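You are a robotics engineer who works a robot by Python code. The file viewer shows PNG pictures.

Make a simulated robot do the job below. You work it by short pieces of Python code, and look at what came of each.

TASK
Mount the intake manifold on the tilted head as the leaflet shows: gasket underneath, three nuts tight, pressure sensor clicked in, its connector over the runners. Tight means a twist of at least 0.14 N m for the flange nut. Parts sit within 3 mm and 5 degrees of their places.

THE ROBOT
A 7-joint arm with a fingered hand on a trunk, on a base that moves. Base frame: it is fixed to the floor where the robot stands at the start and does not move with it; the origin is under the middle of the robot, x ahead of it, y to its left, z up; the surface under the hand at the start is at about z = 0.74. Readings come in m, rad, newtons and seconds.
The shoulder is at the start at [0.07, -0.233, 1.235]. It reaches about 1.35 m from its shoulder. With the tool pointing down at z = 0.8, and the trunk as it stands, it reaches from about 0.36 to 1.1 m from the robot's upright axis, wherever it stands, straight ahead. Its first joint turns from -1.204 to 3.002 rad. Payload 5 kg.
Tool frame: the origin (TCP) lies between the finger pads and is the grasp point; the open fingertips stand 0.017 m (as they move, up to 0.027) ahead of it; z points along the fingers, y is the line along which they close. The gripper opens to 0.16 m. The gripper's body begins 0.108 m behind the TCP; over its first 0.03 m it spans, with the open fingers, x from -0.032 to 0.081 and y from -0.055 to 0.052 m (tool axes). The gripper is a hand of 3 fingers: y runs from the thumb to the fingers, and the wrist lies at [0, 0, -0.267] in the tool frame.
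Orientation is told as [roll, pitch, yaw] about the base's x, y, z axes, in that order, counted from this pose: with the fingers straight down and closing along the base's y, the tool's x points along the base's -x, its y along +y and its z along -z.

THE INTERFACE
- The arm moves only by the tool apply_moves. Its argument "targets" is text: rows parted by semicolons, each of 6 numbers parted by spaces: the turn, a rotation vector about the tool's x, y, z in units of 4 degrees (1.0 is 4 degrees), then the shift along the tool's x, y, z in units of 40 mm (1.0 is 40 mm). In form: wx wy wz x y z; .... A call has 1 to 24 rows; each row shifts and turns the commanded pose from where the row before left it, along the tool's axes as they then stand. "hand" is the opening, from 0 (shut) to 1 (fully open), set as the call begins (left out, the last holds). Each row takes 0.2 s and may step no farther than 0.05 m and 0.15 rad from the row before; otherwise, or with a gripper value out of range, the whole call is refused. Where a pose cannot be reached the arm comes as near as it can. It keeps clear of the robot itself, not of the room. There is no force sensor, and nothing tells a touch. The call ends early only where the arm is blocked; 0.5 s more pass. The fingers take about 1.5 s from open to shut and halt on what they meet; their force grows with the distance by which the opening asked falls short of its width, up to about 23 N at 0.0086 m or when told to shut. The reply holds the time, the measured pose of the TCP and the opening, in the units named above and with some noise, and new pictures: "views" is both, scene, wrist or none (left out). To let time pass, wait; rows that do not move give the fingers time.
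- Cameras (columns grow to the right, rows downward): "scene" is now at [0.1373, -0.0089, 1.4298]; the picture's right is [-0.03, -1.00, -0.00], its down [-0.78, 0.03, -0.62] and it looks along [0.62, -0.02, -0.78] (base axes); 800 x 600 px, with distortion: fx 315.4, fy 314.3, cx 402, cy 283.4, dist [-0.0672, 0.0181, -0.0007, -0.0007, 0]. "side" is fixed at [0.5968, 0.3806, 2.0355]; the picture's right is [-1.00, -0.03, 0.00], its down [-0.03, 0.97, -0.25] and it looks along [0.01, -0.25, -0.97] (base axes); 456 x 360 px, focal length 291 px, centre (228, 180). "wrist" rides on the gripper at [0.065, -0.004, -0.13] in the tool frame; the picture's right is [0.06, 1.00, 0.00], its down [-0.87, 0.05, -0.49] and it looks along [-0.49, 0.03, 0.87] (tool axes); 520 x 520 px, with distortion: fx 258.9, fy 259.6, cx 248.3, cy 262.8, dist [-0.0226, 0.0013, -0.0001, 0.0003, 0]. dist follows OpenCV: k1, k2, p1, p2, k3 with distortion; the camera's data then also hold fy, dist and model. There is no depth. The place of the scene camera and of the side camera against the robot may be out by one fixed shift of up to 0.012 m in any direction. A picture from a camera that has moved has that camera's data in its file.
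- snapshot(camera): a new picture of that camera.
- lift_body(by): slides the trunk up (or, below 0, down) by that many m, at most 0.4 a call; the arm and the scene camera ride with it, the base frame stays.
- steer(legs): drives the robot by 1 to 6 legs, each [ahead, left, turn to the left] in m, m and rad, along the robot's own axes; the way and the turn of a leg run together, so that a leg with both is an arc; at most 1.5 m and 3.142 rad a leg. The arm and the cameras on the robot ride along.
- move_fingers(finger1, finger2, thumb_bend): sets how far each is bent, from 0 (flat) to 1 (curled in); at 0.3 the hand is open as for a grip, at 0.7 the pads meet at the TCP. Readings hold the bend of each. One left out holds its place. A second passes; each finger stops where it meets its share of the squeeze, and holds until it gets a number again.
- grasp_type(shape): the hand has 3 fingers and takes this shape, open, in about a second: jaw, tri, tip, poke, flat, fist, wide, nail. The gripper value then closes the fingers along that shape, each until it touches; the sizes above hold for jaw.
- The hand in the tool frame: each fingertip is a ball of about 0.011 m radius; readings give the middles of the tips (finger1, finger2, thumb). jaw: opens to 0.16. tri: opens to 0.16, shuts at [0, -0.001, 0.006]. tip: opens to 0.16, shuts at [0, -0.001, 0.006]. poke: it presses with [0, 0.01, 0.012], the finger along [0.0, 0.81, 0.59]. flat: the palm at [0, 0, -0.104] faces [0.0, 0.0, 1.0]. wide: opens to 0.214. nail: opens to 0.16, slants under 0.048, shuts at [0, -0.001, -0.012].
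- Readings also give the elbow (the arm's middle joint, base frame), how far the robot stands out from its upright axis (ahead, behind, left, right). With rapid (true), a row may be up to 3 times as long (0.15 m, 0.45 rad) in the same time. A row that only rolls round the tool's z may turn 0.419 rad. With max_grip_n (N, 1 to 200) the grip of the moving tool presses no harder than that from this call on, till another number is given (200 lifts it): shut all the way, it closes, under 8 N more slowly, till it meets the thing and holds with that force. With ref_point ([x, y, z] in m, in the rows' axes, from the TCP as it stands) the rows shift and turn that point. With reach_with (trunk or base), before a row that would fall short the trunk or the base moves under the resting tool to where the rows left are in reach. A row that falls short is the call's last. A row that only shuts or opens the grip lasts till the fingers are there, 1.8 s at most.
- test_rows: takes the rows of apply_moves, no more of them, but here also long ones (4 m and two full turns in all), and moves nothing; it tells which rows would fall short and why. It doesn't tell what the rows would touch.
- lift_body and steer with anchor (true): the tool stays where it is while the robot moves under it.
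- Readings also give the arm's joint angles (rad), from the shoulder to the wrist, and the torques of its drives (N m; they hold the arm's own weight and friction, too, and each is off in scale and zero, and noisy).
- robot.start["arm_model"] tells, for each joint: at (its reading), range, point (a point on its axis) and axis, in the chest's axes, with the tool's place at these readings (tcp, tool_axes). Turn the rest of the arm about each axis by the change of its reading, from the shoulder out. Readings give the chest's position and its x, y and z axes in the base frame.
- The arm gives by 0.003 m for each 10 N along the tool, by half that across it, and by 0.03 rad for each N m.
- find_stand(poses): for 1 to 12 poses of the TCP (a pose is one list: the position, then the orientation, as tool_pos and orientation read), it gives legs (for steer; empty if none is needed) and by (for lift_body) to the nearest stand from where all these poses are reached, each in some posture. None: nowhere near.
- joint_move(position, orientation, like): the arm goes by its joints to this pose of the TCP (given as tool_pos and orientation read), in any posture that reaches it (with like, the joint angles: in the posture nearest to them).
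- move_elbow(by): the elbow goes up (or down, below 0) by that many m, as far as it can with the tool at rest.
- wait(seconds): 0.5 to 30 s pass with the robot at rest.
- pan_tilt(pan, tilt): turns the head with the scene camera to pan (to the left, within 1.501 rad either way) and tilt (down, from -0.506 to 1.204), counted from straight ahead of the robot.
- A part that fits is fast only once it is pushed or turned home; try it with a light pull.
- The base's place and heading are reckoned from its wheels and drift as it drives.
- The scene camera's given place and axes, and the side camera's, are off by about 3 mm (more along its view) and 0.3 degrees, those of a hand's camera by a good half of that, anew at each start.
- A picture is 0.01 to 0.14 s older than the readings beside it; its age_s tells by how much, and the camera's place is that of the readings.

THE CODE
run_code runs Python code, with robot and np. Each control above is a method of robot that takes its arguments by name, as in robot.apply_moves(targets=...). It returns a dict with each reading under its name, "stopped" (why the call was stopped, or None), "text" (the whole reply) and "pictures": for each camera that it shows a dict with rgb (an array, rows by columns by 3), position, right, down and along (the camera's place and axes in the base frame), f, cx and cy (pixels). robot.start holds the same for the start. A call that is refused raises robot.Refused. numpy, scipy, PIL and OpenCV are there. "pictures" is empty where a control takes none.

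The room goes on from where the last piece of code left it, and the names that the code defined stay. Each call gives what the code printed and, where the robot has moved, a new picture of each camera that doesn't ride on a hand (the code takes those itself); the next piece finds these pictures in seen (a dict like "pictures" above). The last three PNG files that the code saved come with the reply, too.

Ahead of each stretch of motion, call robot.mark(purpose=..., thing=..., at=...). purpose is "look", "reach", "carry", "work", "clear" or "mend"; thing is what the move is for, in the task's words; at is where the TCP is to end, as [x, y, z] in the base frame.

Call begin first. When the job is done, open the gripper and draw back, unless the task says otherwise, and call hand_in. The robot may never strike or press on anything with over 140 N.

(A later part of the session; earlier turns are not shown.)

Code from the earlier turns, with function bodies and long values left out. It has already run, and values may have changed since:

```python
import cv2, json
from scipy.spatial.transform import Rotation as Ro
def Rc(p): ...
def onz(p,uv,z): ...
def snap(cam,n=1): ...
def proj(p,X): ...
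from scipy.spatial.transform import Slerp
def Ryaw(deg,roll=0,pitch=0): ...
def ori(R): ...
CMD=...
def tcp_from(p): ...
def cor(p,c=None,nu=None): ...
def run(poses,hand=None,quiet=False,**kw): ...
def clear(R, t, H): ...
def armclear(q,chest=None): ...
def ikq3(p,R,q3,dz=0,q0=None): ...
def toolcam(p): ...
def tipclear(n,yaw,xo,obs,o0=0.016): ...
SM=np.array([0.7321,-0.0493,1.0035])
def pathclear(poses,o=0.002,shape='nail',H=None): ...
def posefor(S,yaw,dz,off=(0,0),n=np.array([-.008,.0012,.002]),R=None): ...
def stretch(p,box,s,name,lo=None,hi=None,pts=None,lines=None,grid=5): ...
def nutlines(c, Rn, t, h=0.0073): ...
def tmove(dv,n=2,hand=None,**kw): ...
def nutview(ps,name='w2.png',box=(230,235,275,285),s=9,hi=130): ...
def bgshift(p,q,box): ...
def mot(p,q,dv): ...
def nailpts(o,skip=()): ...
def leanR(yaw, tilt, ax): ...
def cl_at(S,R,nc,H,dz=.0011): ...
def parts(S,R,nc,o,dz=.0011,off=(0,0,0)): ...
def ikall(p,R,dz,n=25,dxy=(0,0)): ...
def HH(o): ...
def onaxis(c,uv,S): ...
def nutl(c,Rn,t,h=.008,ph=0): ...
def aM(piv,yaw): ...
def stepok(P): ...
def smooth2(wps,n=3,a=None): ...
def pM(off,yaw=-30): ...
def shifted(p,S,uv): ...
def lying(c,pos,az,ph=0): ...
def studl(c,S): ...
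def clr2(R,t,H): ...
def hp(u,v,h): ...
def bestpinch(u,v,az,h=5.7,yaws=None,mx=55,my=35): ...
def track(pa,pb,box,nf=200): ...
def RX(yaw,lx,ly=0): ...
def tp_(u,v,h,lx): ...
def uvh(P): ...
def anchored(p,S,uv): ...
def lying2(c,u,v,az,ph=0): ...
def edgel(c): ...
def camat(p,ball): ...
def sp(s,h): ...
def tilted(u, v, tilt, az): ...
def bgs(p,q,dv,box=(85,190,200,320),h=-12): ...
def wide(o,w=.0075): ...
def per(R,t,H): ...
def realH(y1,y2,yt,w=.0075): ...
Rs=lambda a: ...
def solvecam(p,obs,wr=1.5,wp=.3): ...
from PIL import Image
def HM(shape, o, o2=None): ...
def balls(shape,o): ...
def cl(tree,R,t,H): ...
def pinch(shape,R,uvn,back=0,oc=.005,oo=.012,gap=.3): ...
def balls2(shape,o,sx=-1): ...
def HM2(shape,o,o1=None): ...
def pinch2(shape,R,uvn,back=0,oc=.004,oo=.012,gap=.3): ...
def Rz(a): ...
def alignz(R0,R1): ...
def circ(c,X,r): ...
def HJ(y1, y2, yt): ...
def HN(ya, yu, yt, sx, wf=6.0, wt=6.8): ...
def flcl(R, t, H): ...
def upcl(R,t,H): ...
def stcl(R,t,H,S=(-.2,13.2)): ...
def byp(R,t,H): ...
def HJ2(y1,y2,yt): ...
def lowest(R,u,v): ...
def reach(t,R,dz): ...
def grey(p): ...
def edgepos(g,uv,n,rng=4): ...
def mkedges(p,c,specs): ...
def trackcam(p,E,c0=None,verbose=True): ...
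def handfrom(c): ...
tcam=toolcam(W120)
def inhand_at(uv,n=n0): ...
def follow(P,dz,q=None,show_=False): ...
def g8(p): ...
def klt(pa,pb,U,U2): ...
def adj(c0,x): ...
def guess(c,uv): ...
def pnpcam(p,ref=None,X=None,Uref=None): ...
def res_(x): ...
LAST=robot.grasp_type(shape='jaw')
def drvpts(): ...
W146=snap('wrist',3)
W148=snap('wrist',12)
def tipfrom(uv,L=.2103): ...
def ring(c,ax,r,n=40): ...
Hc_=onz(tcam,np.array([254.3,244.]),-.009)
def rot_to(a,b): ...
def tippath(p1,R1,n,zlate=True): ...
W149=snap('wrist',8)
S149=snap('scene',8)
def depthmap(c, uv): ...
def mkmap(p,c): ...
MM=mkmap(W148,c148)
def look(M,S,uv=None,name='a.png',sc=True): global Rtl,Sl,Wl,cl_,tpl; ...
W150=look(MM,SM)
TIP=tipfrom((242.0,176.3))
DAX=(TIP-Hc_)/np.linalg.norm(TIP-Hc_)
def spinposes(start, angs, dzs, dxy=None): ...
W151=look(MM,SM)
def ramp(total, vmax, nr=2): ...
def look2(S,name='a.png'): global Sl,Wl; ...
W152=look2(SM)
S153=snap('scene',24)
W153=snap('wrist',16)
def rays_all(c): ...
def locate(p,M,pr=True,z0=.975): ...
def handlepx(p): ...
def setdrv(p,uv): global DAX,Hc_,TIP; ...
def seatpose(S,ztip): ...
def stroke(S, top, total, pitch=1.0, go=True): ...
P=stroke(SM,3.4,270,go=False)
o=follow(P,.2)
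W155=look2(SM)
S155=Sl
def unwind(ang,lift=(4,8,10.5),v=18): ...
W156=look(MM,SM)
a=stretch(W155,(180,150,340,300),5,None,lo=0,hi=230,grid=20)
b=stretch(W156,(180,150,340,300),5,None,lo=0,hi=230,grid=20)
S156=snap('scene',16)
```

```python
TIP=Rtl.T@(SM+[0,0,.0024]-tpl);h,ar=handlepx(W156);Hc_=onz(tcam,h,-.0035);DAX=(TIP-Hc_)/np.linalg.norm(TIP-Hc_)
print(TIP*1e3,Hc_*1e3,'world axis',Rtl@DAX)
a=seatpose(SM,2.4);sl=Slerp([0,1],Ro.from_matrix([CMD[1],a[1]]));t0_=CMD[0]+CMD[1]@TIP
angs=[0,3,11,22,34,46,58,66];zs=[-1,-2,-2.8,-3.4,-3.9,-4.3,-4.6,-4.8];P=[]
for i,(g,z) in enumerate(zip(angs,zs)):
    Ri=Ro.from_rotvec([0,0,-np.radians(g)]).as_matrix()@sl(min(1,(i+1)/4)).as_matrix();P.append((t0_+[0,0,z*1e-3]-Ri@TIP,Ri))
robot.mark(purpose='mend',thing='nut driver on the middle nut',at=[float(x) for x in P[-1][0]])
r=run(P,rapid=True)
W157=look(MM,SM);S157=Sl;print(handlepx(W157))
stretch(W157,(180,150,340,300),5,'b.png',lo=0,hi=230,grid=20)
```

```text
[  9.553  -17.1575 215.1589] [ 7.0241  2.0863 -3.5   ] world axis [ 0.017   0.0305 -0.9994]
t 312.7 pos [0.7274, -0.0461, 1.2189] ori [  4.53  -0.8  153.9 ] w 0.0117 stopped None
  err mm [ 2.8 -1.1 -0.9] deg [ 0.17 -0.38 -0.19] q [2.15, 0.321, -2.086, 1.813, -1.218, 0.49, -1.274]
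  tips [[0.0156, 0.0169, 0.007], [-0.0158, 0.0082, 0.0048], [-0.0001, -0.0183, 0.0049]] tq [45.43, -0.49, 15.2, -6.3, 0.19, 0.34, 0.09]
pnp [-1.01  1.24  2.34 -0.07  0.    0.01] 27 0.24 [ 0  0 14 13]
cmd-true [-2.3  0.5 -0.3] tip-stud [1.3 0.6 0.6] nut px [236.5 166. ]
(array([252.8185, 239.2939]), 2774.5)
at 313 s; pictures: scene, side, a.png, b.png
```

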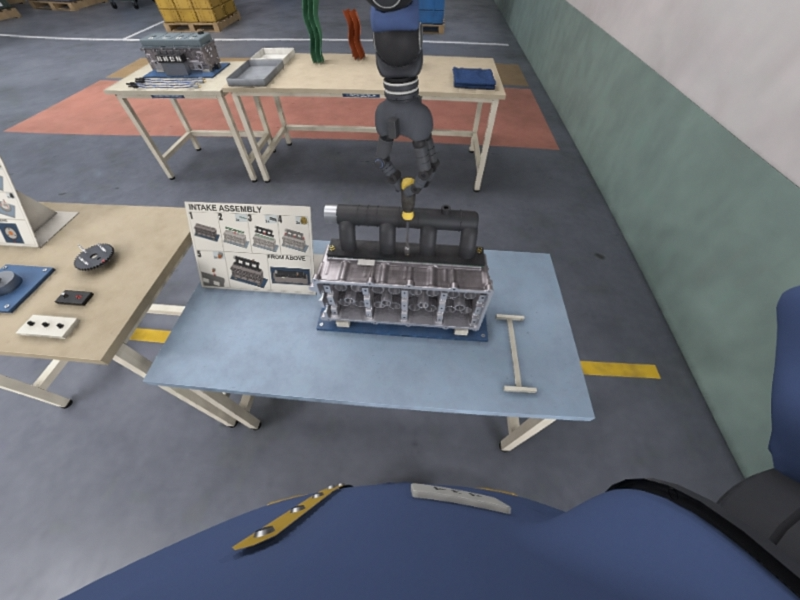

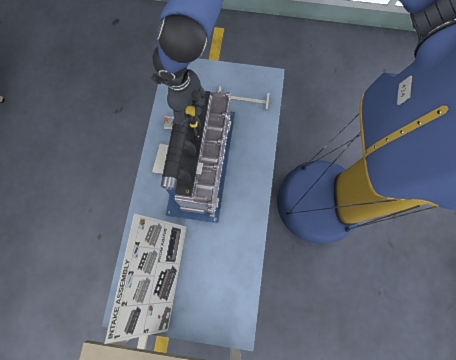

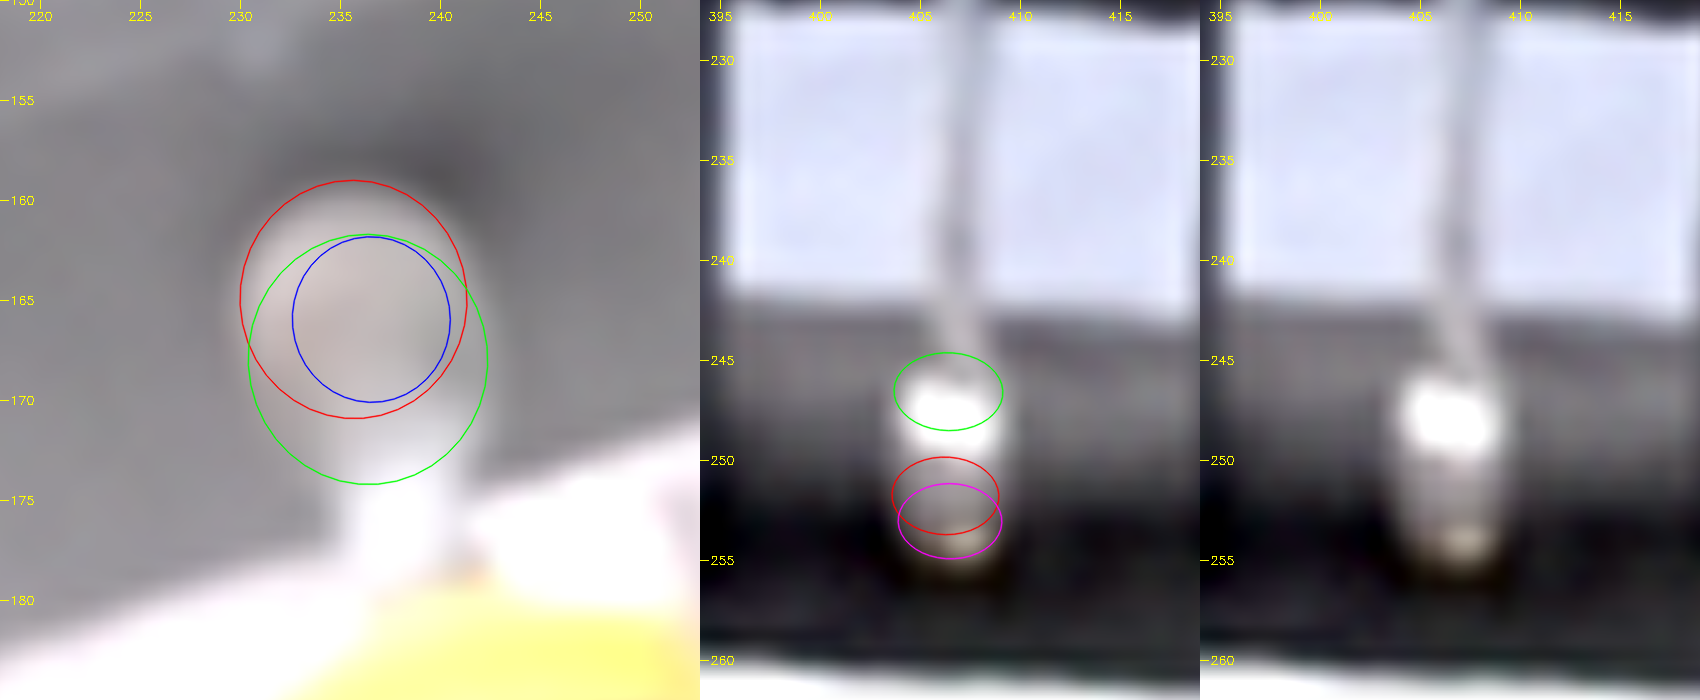

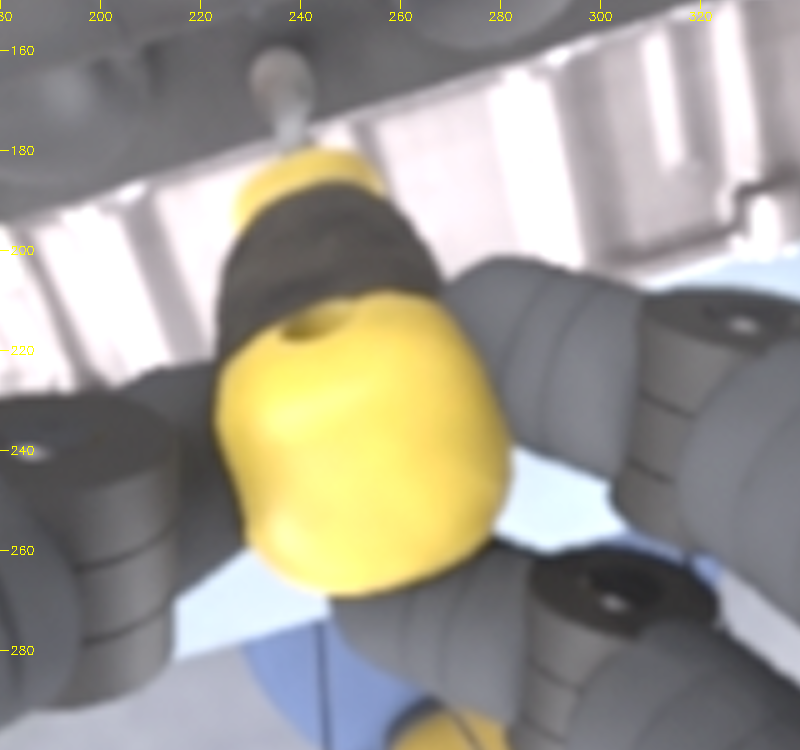

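```python
sock=CMD[0]+CMD[1]@TIP
yh=CMD[1][:,1].copy();yh[2]=0;yh/=np.linalg.norm(yh)
up_=np.array([0,0,1.])+.019*yh;up_/=np.linalg.norm(up_)
dR=rot_to(CMD[1]@DAX,-up_);R1=dR@CMD[1];p1=sock-R1@TIP
R2=rot_to(R1[:,2],-up_)@R1
HG=np.array([0,.0021,.005])
def poseat(Lz,R,hc): return (sock+up_*(Lz-hc[2])-R@hc,R)
sl=Slerp([0,1],Ro.from_matrix([R1,R2]));L0=np.linalg.norm(TIP-Hc_)+Hc_[2]
hc0=Hc_+DAX*(.005-Hc_[2])/DAX[2];print(hc0*1e3,L0,(poseat(L0,R1,hc0)[0]-p1)*1e3)
P=[poseat(L0-d*1e-3,sl(s).as_matrix(),hc0+(HG-hc0)*w) for d,s,w in ((4,.2,.6),(11,.45,1),(19,.7,1),(27,.9,1),(34,1,1),(38,1,1))]
robot.mark(purpose='mend',thing='deeper grip on the nut driver',at=[float(x) for x in P[-1][0]])
r=run([(p1,R1)])
r=run(P,hand=.0275/.16,max_grip_n=6)
W158=snap('wrist',4);S158=snap('scene',6)
Image.fromarray(np.hstack([stretch(W158,(160,130,360,360),4,None,lo=0,hi=230,grid=20),stretch(S158,(380,150,440,265),8,None,lo=0,hi=220,grid=10)])).save('a.png')
```

```text
[7.1224 1.3382 5.    ] 0.21601863754391568 [-0.0003 -0.0006  0.0334]
t 313.3 pos [0.7234, -0.0481, 1.2186] ori [  4.18  -0.4  154.13] w 0.0117 stopped None
  err mm [ 1.7 -0.7 -1.1] deg [-0.33 -0.13  0.04] q [2.152, 0.333, -2.082, 1.831, -1.213, 0.476, -1.267]
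  tips [[0.0156, 0.0169, 0.007], [-0.0158, 0.0082, 0.0048], [-0.0001, -0.0183, 0.0049]] tq [45.1, -0.18, 16.14, -6.07, 0.2, 0.33, 0.14]
t 315.0 pos [0.732, -0.052, 1.1785] ori [ -1.32   0.23 154.18] w 0.0289 stopped None
  err mm [ 3.4 -2.4 -3.3] deg [ 0.11 -0.31  0.08] q [2.1, 0.394, -2.089, 1.881, -1.122, 0.358, -1.243]
  tips [[0.0154, 0.0239, 0.0058], [-0.0148, 0.0232, 0.0057], [0.0002, -0.0262, 0.0048]] tq [48.3, -0.09, 16.71, -5.14, 0.21, 0.32, -0.01]
at 315 s; pictures: scene, side, a.png
```

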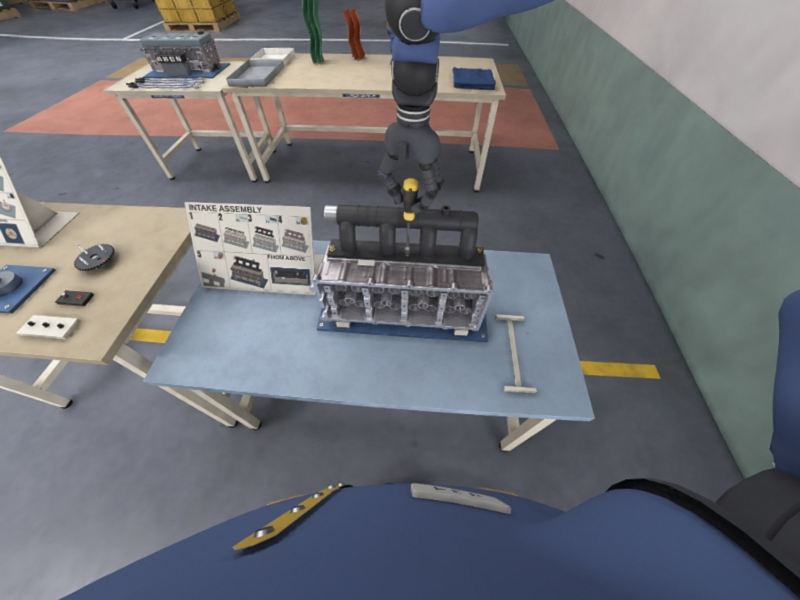

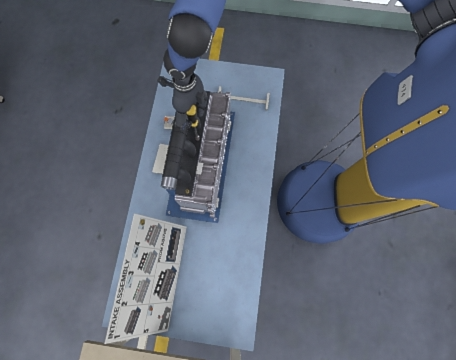

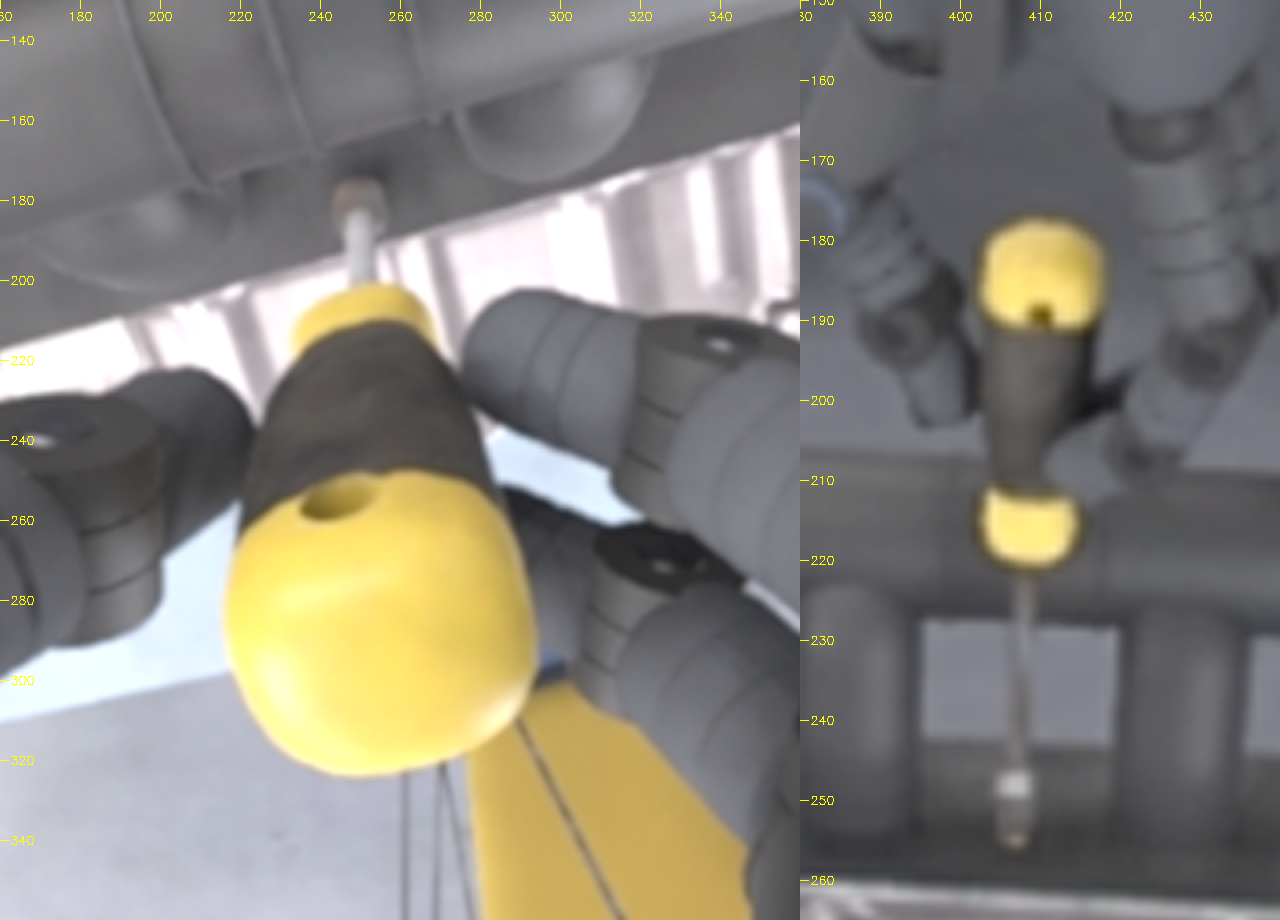

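```python
W158=snap('wrist',12);S158=snap('scene',12);D158=snap('side',12)
c158,tp158,Rt158=anchored(W158,SM+[0,0,-.002],(249.6,180.3))
print(tp158,(CMD[0]-tp158)*1e3)
T=Rt158.T@(SM+[0,0,-.002]-tp158);print('socket tool',T*1e3)
def handlepx(p,y1=340):
    rgb=p['rgb'].astype(float);m=((rgb[...,0]-rgb[...,2])>45)&(rgb[...,1]>80)&(rgb[...,0]>0)
    m[:205]=0;m[y1:]=0;m[:,:195]=0;m[:,315:]=0
    n,lab,st,ce=cv2.connectedComponentsWithStats(m.astype(np.uint8));i=1+st[1:,4].argmax()
    h=cv2.convexHull(np.argwhere(lab==i)[:,::-1].astype(np.int32));mo=cv2.moments(h);return np.array([mo['m10'],mo['m01']])/mo['m00']+.5,mo['m00']
Hn_=onz(tcam,np.array([255.6,285.5]),T[2]-.2193);print(Hn_*1e3)
ax=(Hn_-T)/np.linalg.norm(Hn_-T);print('up axis world',Rt158@ax,np.degrees(np.arccos((Rt158@ax)[2])),'at tips',(T+ax*(.005-T[2])/ax[2])*1e3)
prof=[(0,7.2),(20,7.2),(125,12),(135,13),(150,12),(172,14.5),(200,16),(219,16)]
L=[(proj(tcam,ring(T+ax*s*1e-3,ax,r*1e-3)),(255,0,0)) for s,r in prof]
for tpp in LAST['fingertips']: L.append((proj(tcam,ring(np.array(tpp),np.array([.2,0,1.]),.011)),(0,255,0)))
a=stretch(W158,(180,160,330,335),6,None,lo=0,hi=230,grid=20,lines=L)
cs=dict(cor(S158));L=[(proj(cs,ring(tp158+Rt158@(T+ax*s*1e-3),Rt158@ax,r*1e-3)),(255,0,0)) for s,r in prof]
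b=stretch(S158,(385,160,435,265),10,None,lo=0,hi=220,grid=10,lines=L)
Image.fromarray(np.hstack([a,b])).save('a.png')
```

```text
[ 0.7307 -0.0522  1.1804] [-2.0963  2.6654  1.4153]
socket tool [ -0.6719   1.0917 178.9227]
[  2.3652   2.7138 -40.3773]
up axis world [-0.0049 -0.0328  0.9994] 1.9027565542626126 at tips [1.7368 2.3782 5.    ]
at 315 s; pictures: a.png
```

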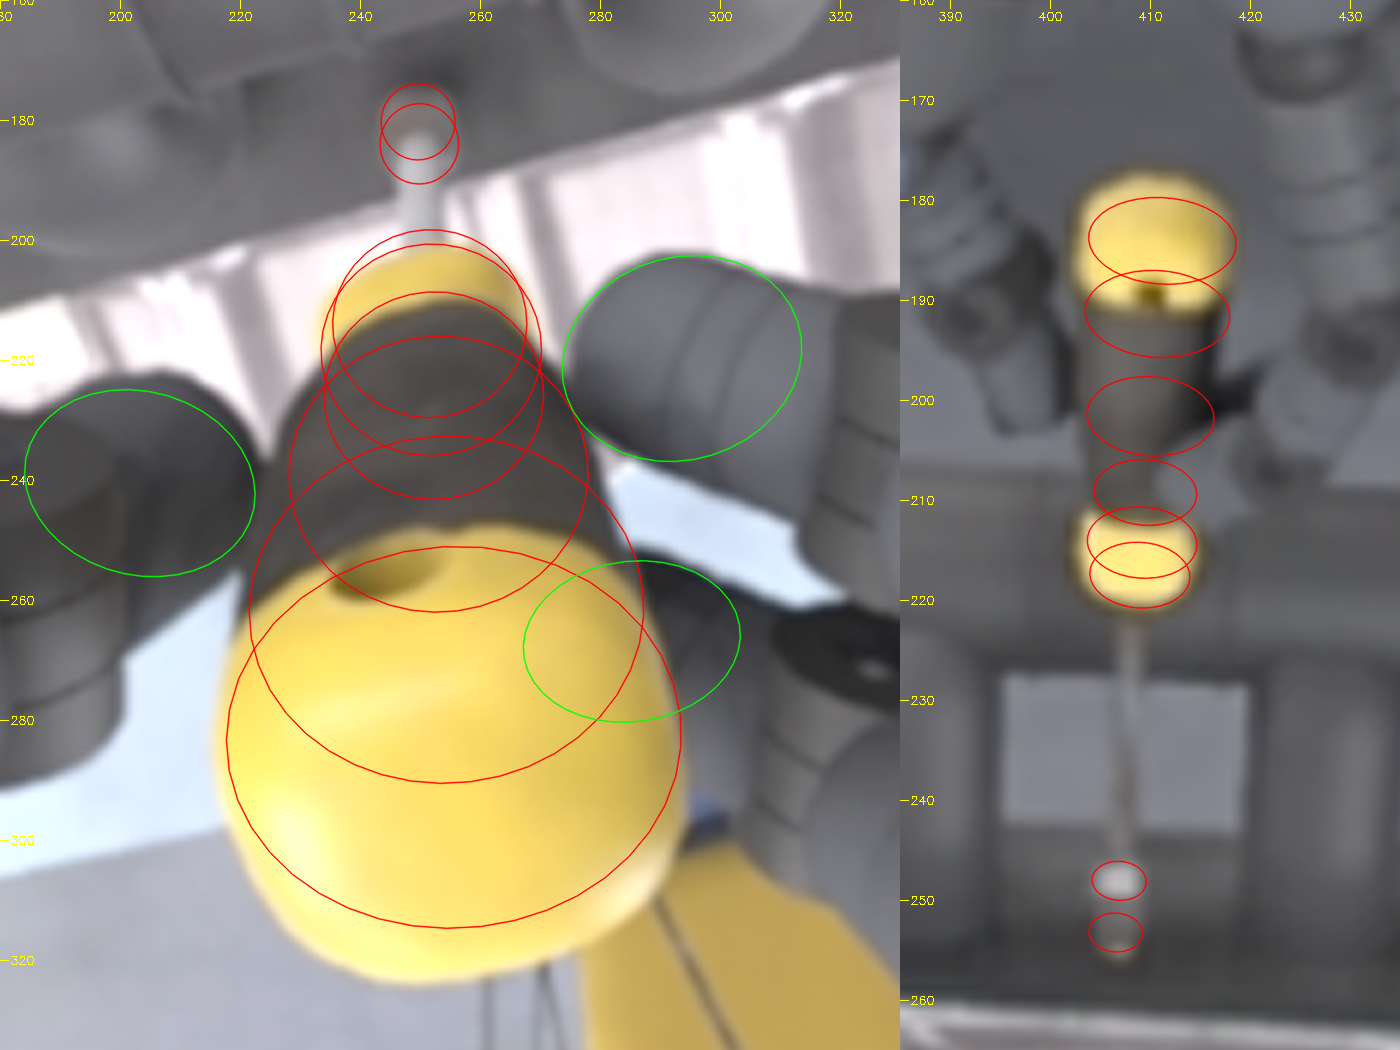

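```python
r=run([tuple(CMD)],hand=0,max_grip_n=16)
W159=snap('wrist',8)
c159,tp159,Rt159=anchored(W159,SM+[0,0,-.002],(249.6,180.3))
print(handlepx(W158,328),handlepx(W159,328))
Image.fromarray(np.hstack([stretch(W,(180,160,330,335),5,None,lo=0,hi=230,grid=20) for W in (W158,W159)])).save('a.png')
Image.fromarray(np.hstack([stretch(W,(232,165,268,200),20,None,lo=10,hi=200) for W in (W158,W159)])).save('b.png')
```

```text
t 315.7 pos [0.732, -0.0523, 1.1785] ori [ -1.32   0.23 154.18] w 0.0264 stopped None
  err mm [ 3.4 -2.7 -3.3] deg [ 0.11 -0.31  0.08] q [2.101, 0.394, -2.089, 1.881, -1.122, 0.358, -1.243]
  tips [[0.0147, 0.0218, 0.006], [-0.0149, 0.0186, 0.0053], [-0.0004, -0.0247, 0.0035]] tq [48.75, -1.04, 17.86, -6.0, 0.21, 0.19, 0.14]
(array([263.1374, 290.8332]), 5912.0) (array([264.9429, 290.6129]), 5810.0)
at 316 s; pictures: scene, side, a.png, b.png
```

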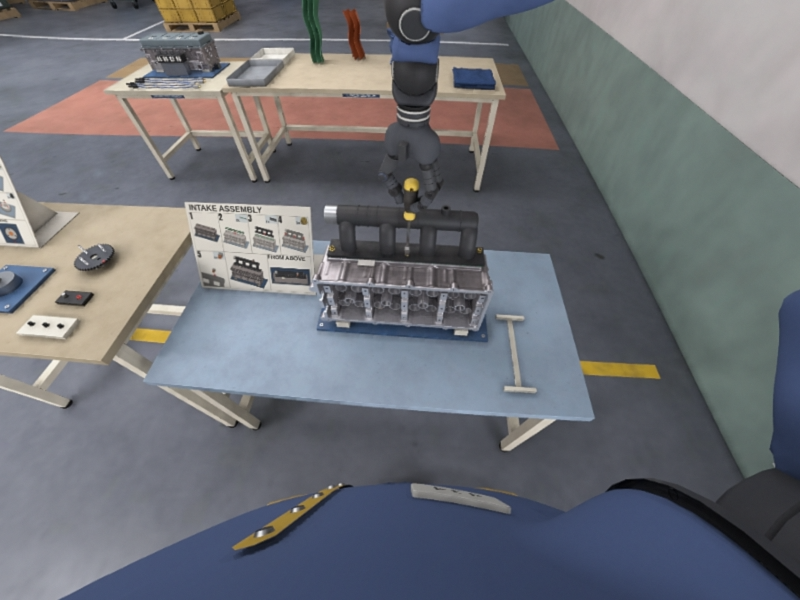

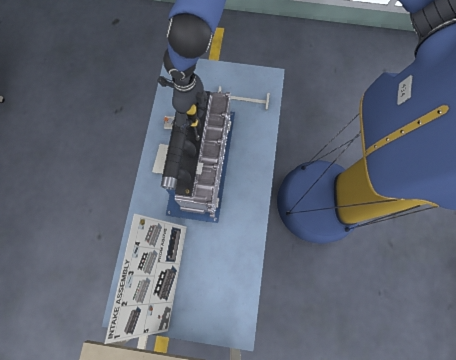

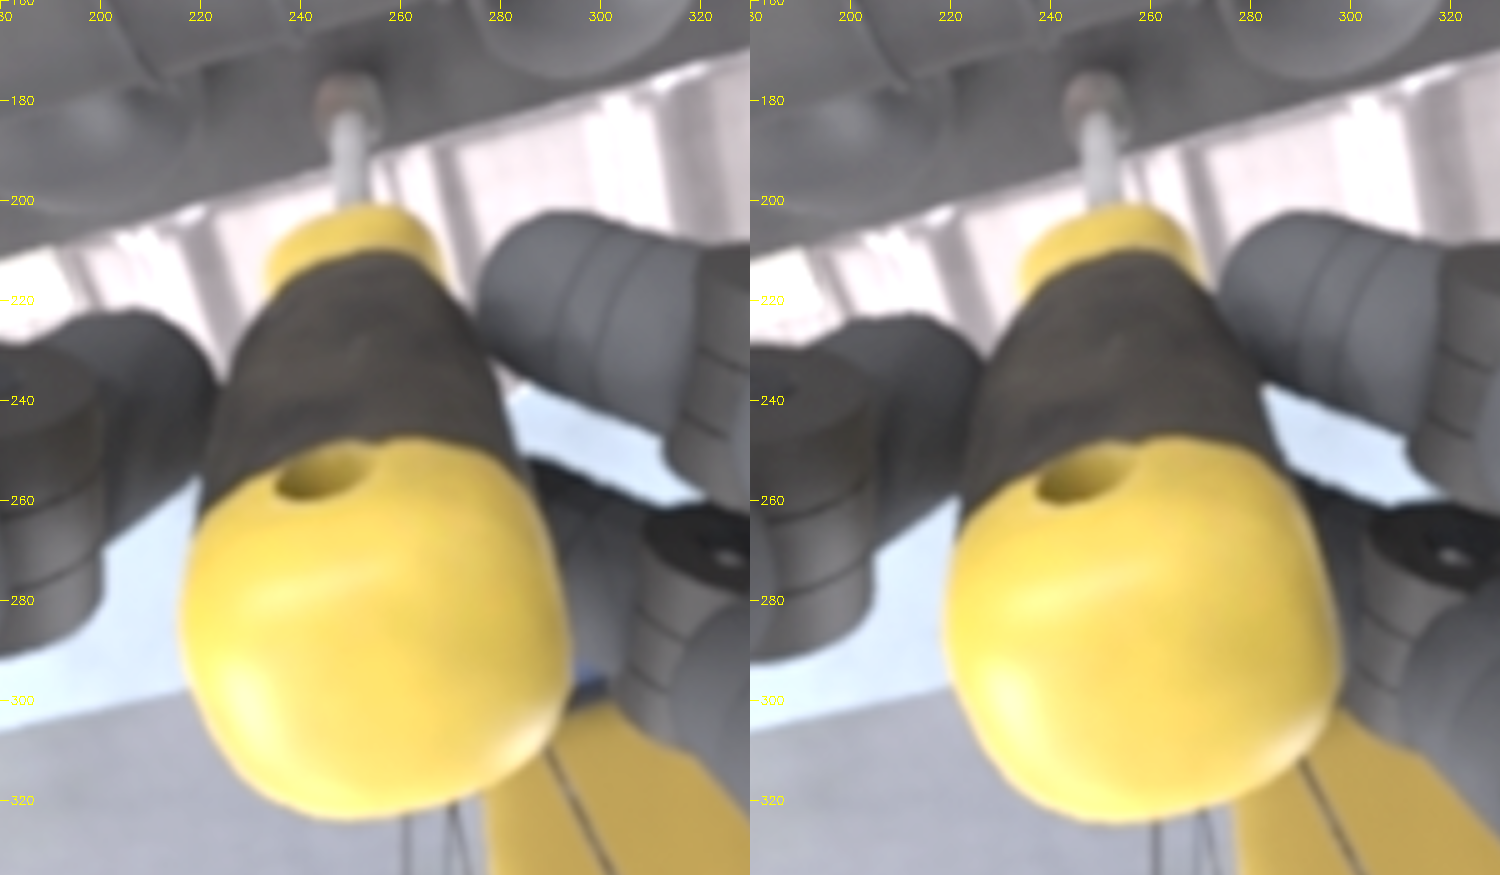

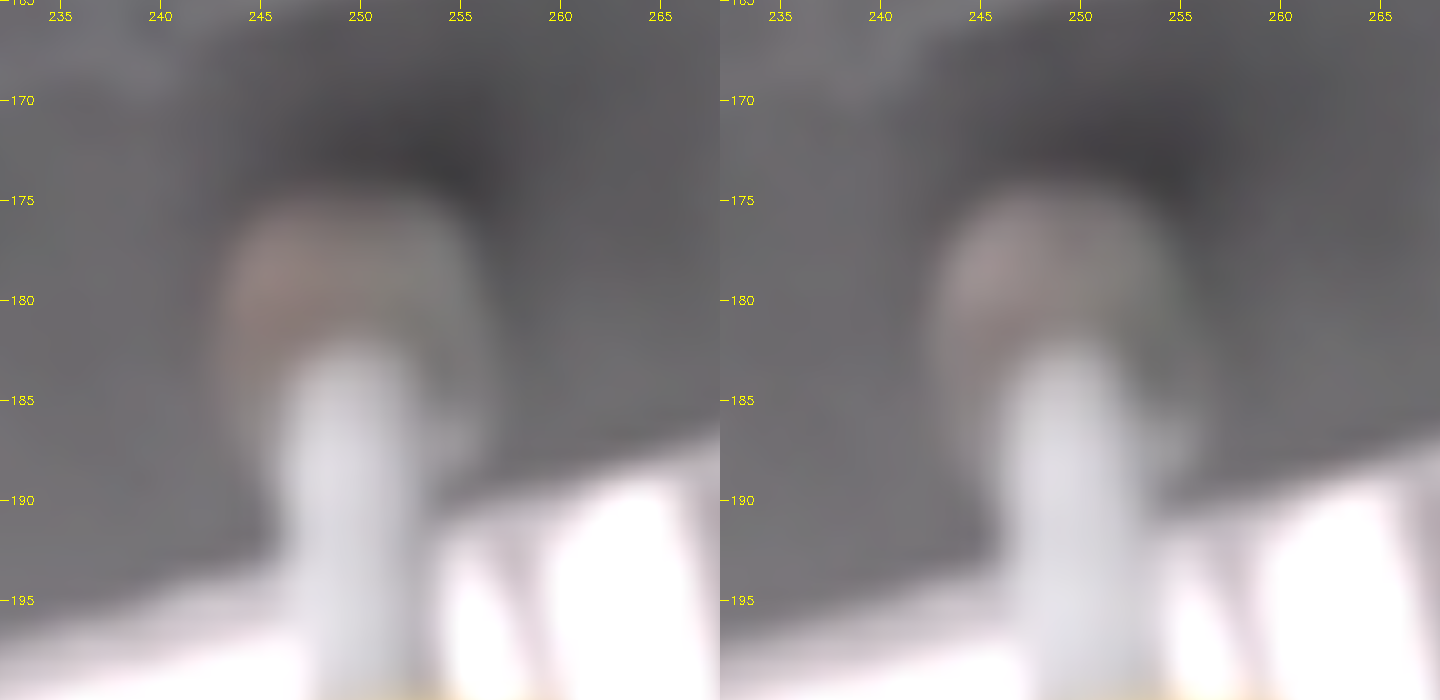

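```python
TIP=T.copy();Hc_=onz(tcam,np.array([258.1,286.]),T[2]-.2193);DAX=(TIP-Hc_)/np.linalg.norm(TIP-Hc_)
print(TIP*1e3,Hc_*1e3,Rt159@DAX)
def turn(total,dz=0.,plumb=None,v=20,pitch=1.,nr=1,**kw):
    A=ramp(total,v,nr);R0=CMD[1];t0_=CMD[0]+R0@TIP;P=[]
    sl=Slerp([0,1],Ro.from_matrix([R0,(rot_to(plumb@DAX,np.array([0,0,-1.])) if plumb is not None else np.eye(3))@R0]))
    for i,g in enumerate(A):
        s=min(1,(i+1)/4);Ri=Ro.from_rotvec([0,0,-np.radians(g)]).as_matrix()@sl(s).as_matrix()
        P.append((t0_+[0,0,(dz*s-g/360*pitch)*1e-3]-Ri@TIP,Ri))
    return run(P,rapid=True,**kw)
robot.mark(purpose='work',thing='middle nut',at=[float(x) for x in CMD[0]])
r=turn(206,dz=-1.0,plumb=Rt159)
def look3(S,name='a.png'):
    global Wl,Sl
    Wl=snap('wrist',6);Sl=snap('scene',10)
    a=stretch(Wl,(190,160,330,335),4,None,lo=0,hi=230,grid=20,pts=[proj(tcam,TIP),proj(tcam,Hc_)])
    cs=dict(cor(Sl));u=proj(cs,S);x0,y0=int(u[0])-20,int(u[1])-88
    b=stretch(Sl,(x0,y0,x0+40,y0+100),7,None,lo=0,hi=220,grid=10,lines=[(proj(cs,np.array([S+[0,0,.025],S+[0,0,.24]])),(255,0,0))])
    x0,y0=int(u[0])-12,int(u[1])-25
    c=stretch(Sl,(x0,y0,x0+25,y0+35),20,None,lo=5,hi=170)
    Image.fromarray(np.hstack([a,b,c])).save(name);return Wl
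W160=look3(SM);S160=Sl
```

```text
[ -0.6719   1.0917 178.9227] [  2.1761   3.7862 -40.3773] [ 0.0079  0.0363 -0.9993]
t 318.4 pos [0.7283, -0.05, 1.1779] ori [  1.2    0.34 -51.74] w 0.0254 stopped None
  err mm [ 2.1  0.4 -2.3] deg [ 0.01 -0.27  0.14] q [2.012, 0.429, -1.962, 1.873, -1.244, 0.309, 2.321]
  tips [[0.0147, 0.0218, 0.006], [-0.0149, 0.0186, 0.0053], [0.0003, -0.0237, 0.0037]] tq [47.75, -0.65, 17.69, -5.2, 0.22, 0.17, 0.1]
at 318 s; pictures: scene, side, a.png
```

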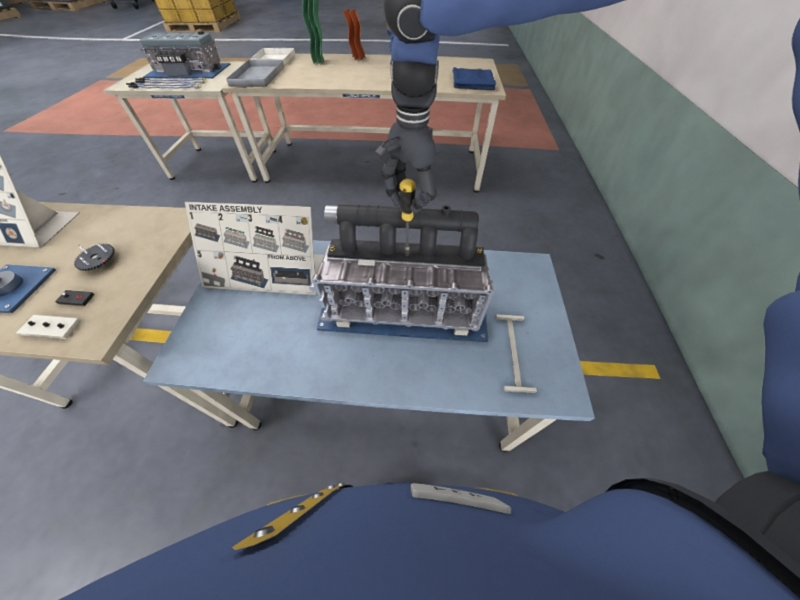

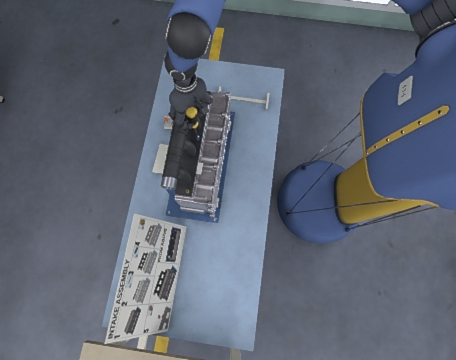

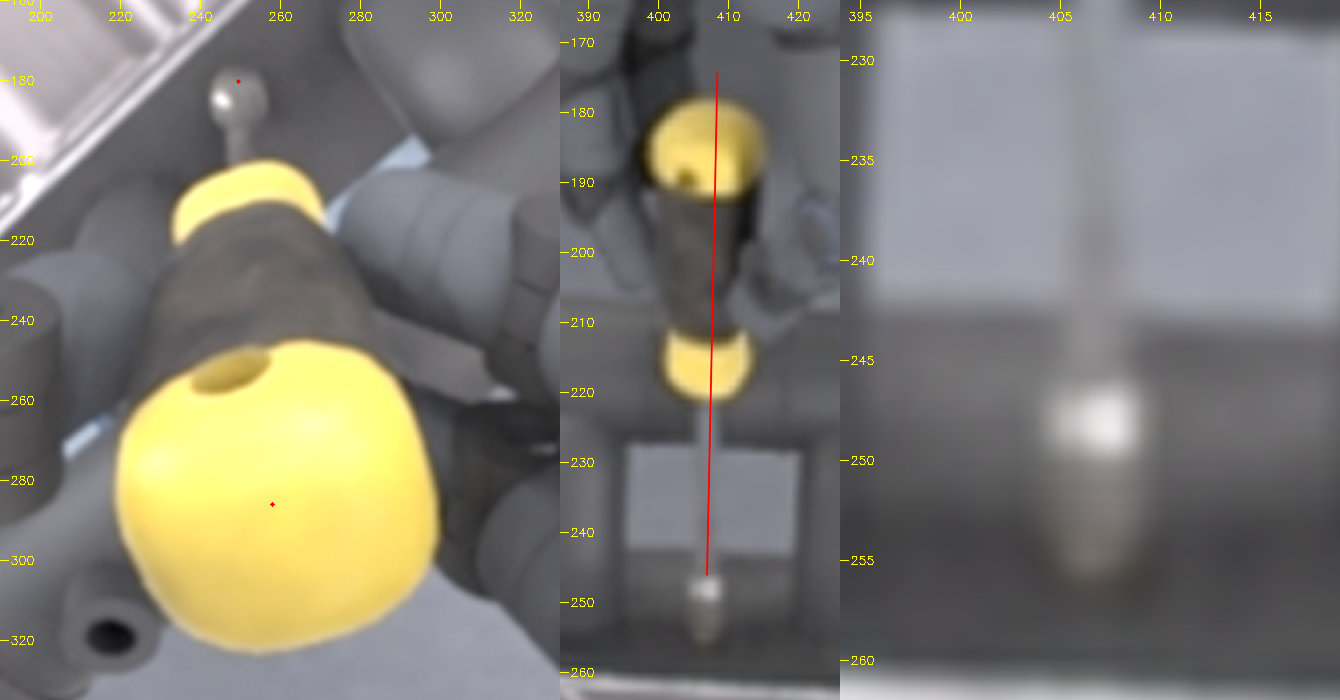

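```python
def axisnow(p,suv,huv,L=.179):
    tp,Rt=tcp_from(p);T=onz(tcam,np.array(suv,float),L);H=onz(tcam,np.array(huv,float),L-.2193);a=(H-T)/np.linalg.norm(H-T)
    print('sock',(T*1e3).round(1),'handle',(H*1e3).round(1),'lean deg xy',np.degrees((Rt@a)[:2]).round(2));return T,H
axisnow(W160,(249.7,183),(259.3,284.3))
r=run([tuple(CMD)]*2,hand=.034/.16)
W161=look3(SM);S161=Sl
```

```text
sock [ -3.8   1.4 179. ] handle [  3.    4.2 -40.3] lean deg xy [-1.12  0.98]
t 319.7 pos [0.7292, -0.0514, 1.1775] ori [  1.15   0.4  -51.74] w 0.0326 stopped None
  err mm [ 3.  -1.  -2.7] deg [ 0.02 -0.19  0.14] q [2.012, 0.431, -1.962, 1.873, -1.246, 0.309, 2.321]
  tips [[0.0151, 0.0275, 0.0065], [-0.0148, 0.026, 0.0057], [0.0002, -0.0281, 0.0055]] tq [48.92, -1.64, 17.89, -4.91, 0.21, 0.19, 0.06]
at 320 s; pictures: scene, side, a.png
```

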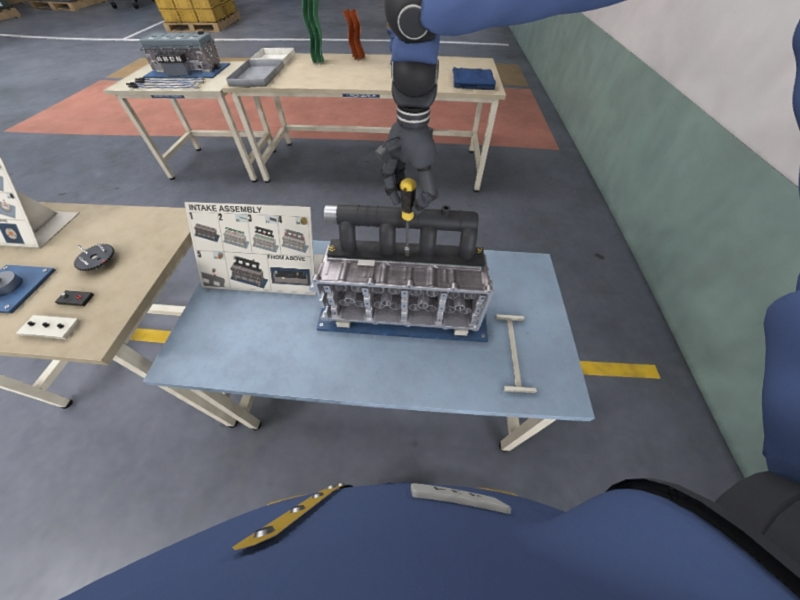

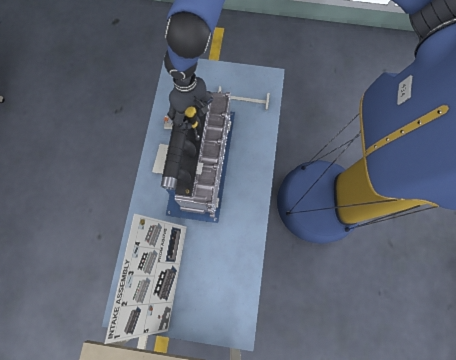

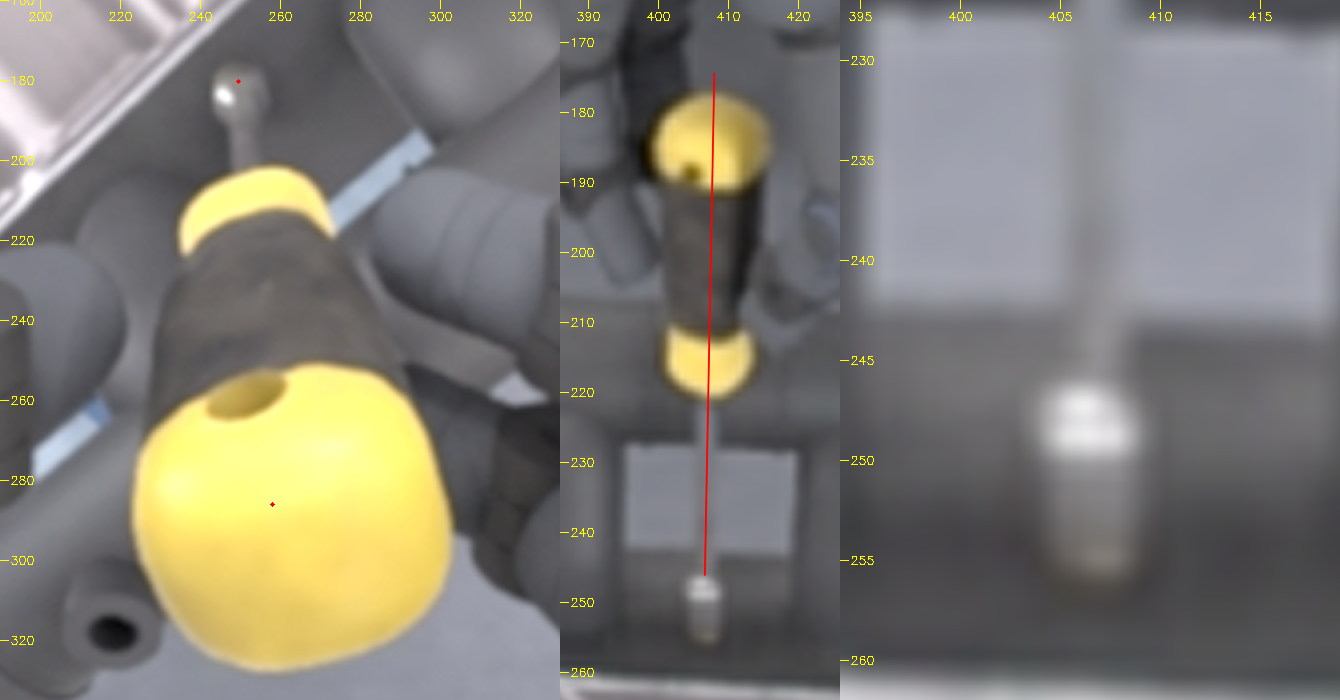

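```python
axisnow(W161,(250.2,182.5),(263,289.3))
PV=CMD[0]+CMD[1]@np.array([-.0023,.00125,.179]);print(PV,CMD[0])
GC=np.array([0,.0015,0]);LZ=.179
def poseY(yaw,z): R=Ryaw(yaw);return (np.array([PV[0],PV[1],z])-R@GC,R)
def blendto(P,n=3):
    # ease the present offset from the ideal circle out over the first rows
    y0=np.degrees(ori(CMD[1])[2]);pi,Ri=poseY(y0,CMD[0][2]);dp=CMD[0]-pi;dr=Ro.from_matrix(CMD[1]@Ri.T).as_rotvec()
    return [(p+dp*max(0,1-(i+1)/n),Ro.from_rotvec(dr*max(0,1-(i+1)/n)).as_matrix()@R) for i,(p,R) in enumerate(P)]
YAW=-52.;Y0=222.;Y1=-54.
def back(dz=0):
    global YAW
    A=ramp(Y0-YAW,22,1);z=CMD[0][2]
    P=[tuple(CMD)]+blendto([poseY(YAW+g,z+dz*1e-3*g/A[-1]) for g in A]);r=run(P,hand=.048/.16,rapid=True);YAW=Y0;return r
def fwd(to=None,pitch=1.,v=20,grip=16,close=True):
    global YAW
    to=Y1 if to is None else to;A=ramp(YAW-to,v,1);z=CMD[0][2]
    P=([tuple(CMD)] if close else [])+blendto([poseY(YAW-g,z-g/360*pitch*1e-3) for g in A]);r=run(P,hand=0 if close else None,max_grip_n=grip,rapid=True);YAW=to;return r
print(np.degrees(ori(CMD[1])))
YAW=float(np.degrees(ori(CMD[1]))[2])
r=back()
W162=look3(SM);S162=Sl
```

```text
sock [ -3.2   2.  179. ] handle [  0.6   6.  -40.3] lean deg xy [-0.36  0.42]
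[ 0.7301 -0.0484  1.0012] [ 0.7262 -0.0504  1.1802]
[  0.9828   0.5001 -51.8827]
t 323.7 pos [0.7316, -0.0483, 1.1783] ori [  -0.06    0.17 -137.74] w 0.047 stopped None
  err mm [ 2.5 -1.1 -1.9] deg [ 0.16 -0.09  0.26] q [2.295, 0.237, -2.398, 1.895, -0.78, 0.482, -2.32]
  tips [[0.0146, 0.0344, 0.0054], [-0.0146, 0.0349, 0.0061], [0.0002, -0.0362, 0.0043]] tq [46.54, 1.06, 12.72, -7.65, 0.05, 0.17, 0.06]
at 324 s; pictures: scene, side, a.png
```

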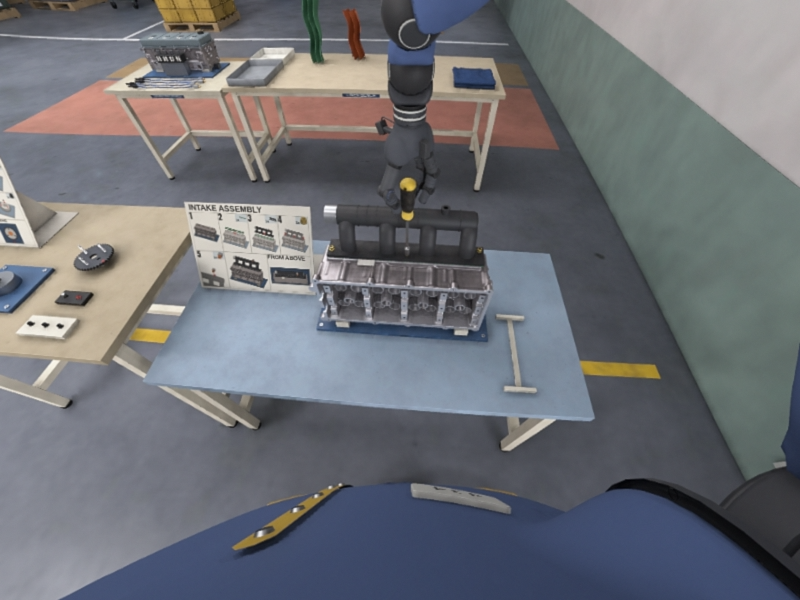

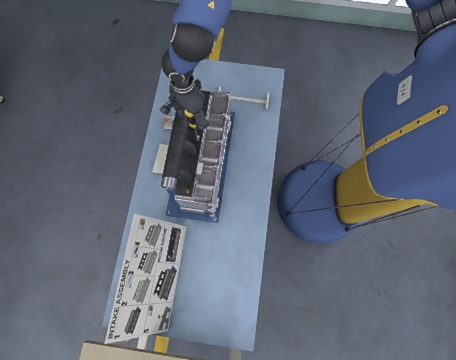

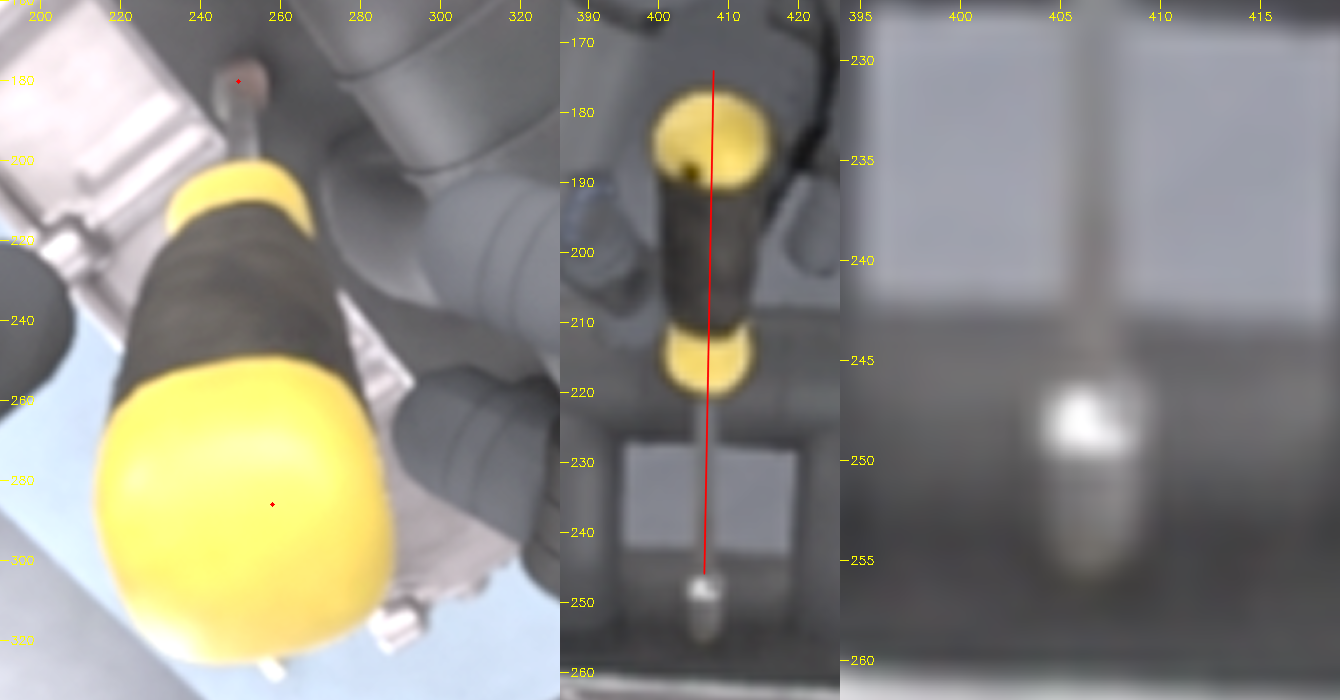

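```python
def sheight(p,S):
    # height of the driver from the scene picture: yellow parts against the plenum/head as reference (px)
    cs=dict(cor(p));u=proj(cs,S+[0,0,.225]);rgb=p['rgb'].astype(float);y=np.clip(rgb[...,0]-rgb[...,2]-25,0,60)
    u2=proj(cs,S+[0,0,.13]);out=[]
    for c,hw,hh in ((u,11,11),(u2,10,9)):
        x0,y0=int(c[0])-hw,int(c[1])-hh;w=y[y0:y0+2*hh+1,x0:x0+2*hw+1];yy,xx=np.mgrid[y0:y0+2*hh+1,x0:x0+2*hw+1]
        out+= [(w*xx).sum()/w.sum(),(w*yy).sum()/w.sum()]
    sh=bgshift(SREF,p,(320,255,490,325))[0]
    return (np.array(out)-np.r_[sh,sh]).round(2)
SREF=S162
print(sheight(S161,SM),sheight(S162,SM))
r=fwd()
W163=look3(SM,'a.png');S163=Sl
if abs(r['joint torques'][6])<.25:
    r=back()
    W164=look3(SM,'b.png');S164=Sl;print(sheight(S164,SM))
```

```text
[406.92 184.45 406.89 215.66] [407.75 184.06 406.99 215.53]
t 328.6 pos [0.7301, -0.0501, 1.1769] ori [  0.4    0.   -54.26] w 0.0198 stopped None
  err mm [ 1.2 -0.9 -2.5] deg [ 0.24 -0.33 -0.26] q [2.032, 0.412, -1.997, 1.862, -1.225, 0.328, 2.368]
  tips [[0.0152, 0.0204, 0.0057], [-0.0154, 0.022, 0.0061], [-0.0001, -0.0209, 0.0046]] tq [48.27, -0.93, 16.96, -4.6, 0.06, 0.16, 0.11]
t 333.1 pos [0.7322, -0.0478, 1.1768] ori [   0.17    0.23 -137.62] w 0.0469 stopped None
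  err mm [ 3.1 -0.6 -2.6] deg [ 0.03 -0.29  0.38] q [2.327, 0.202, -2.454, 1.902, -0.709, 0.49, -2.295]
  tips [[0.0145, 0.0347, 0.006], [-0.0148, 0.0345, 0.0069], [-0.0002, -0.0364, 0.0046]] tq [46.33, 2.58, 11.55, -8.27, -0.04, 0.13, 0.03]
[407.57 184.6  406.99 215.86]
at 333 s; pictures: scene, side, a.png, b.png
```

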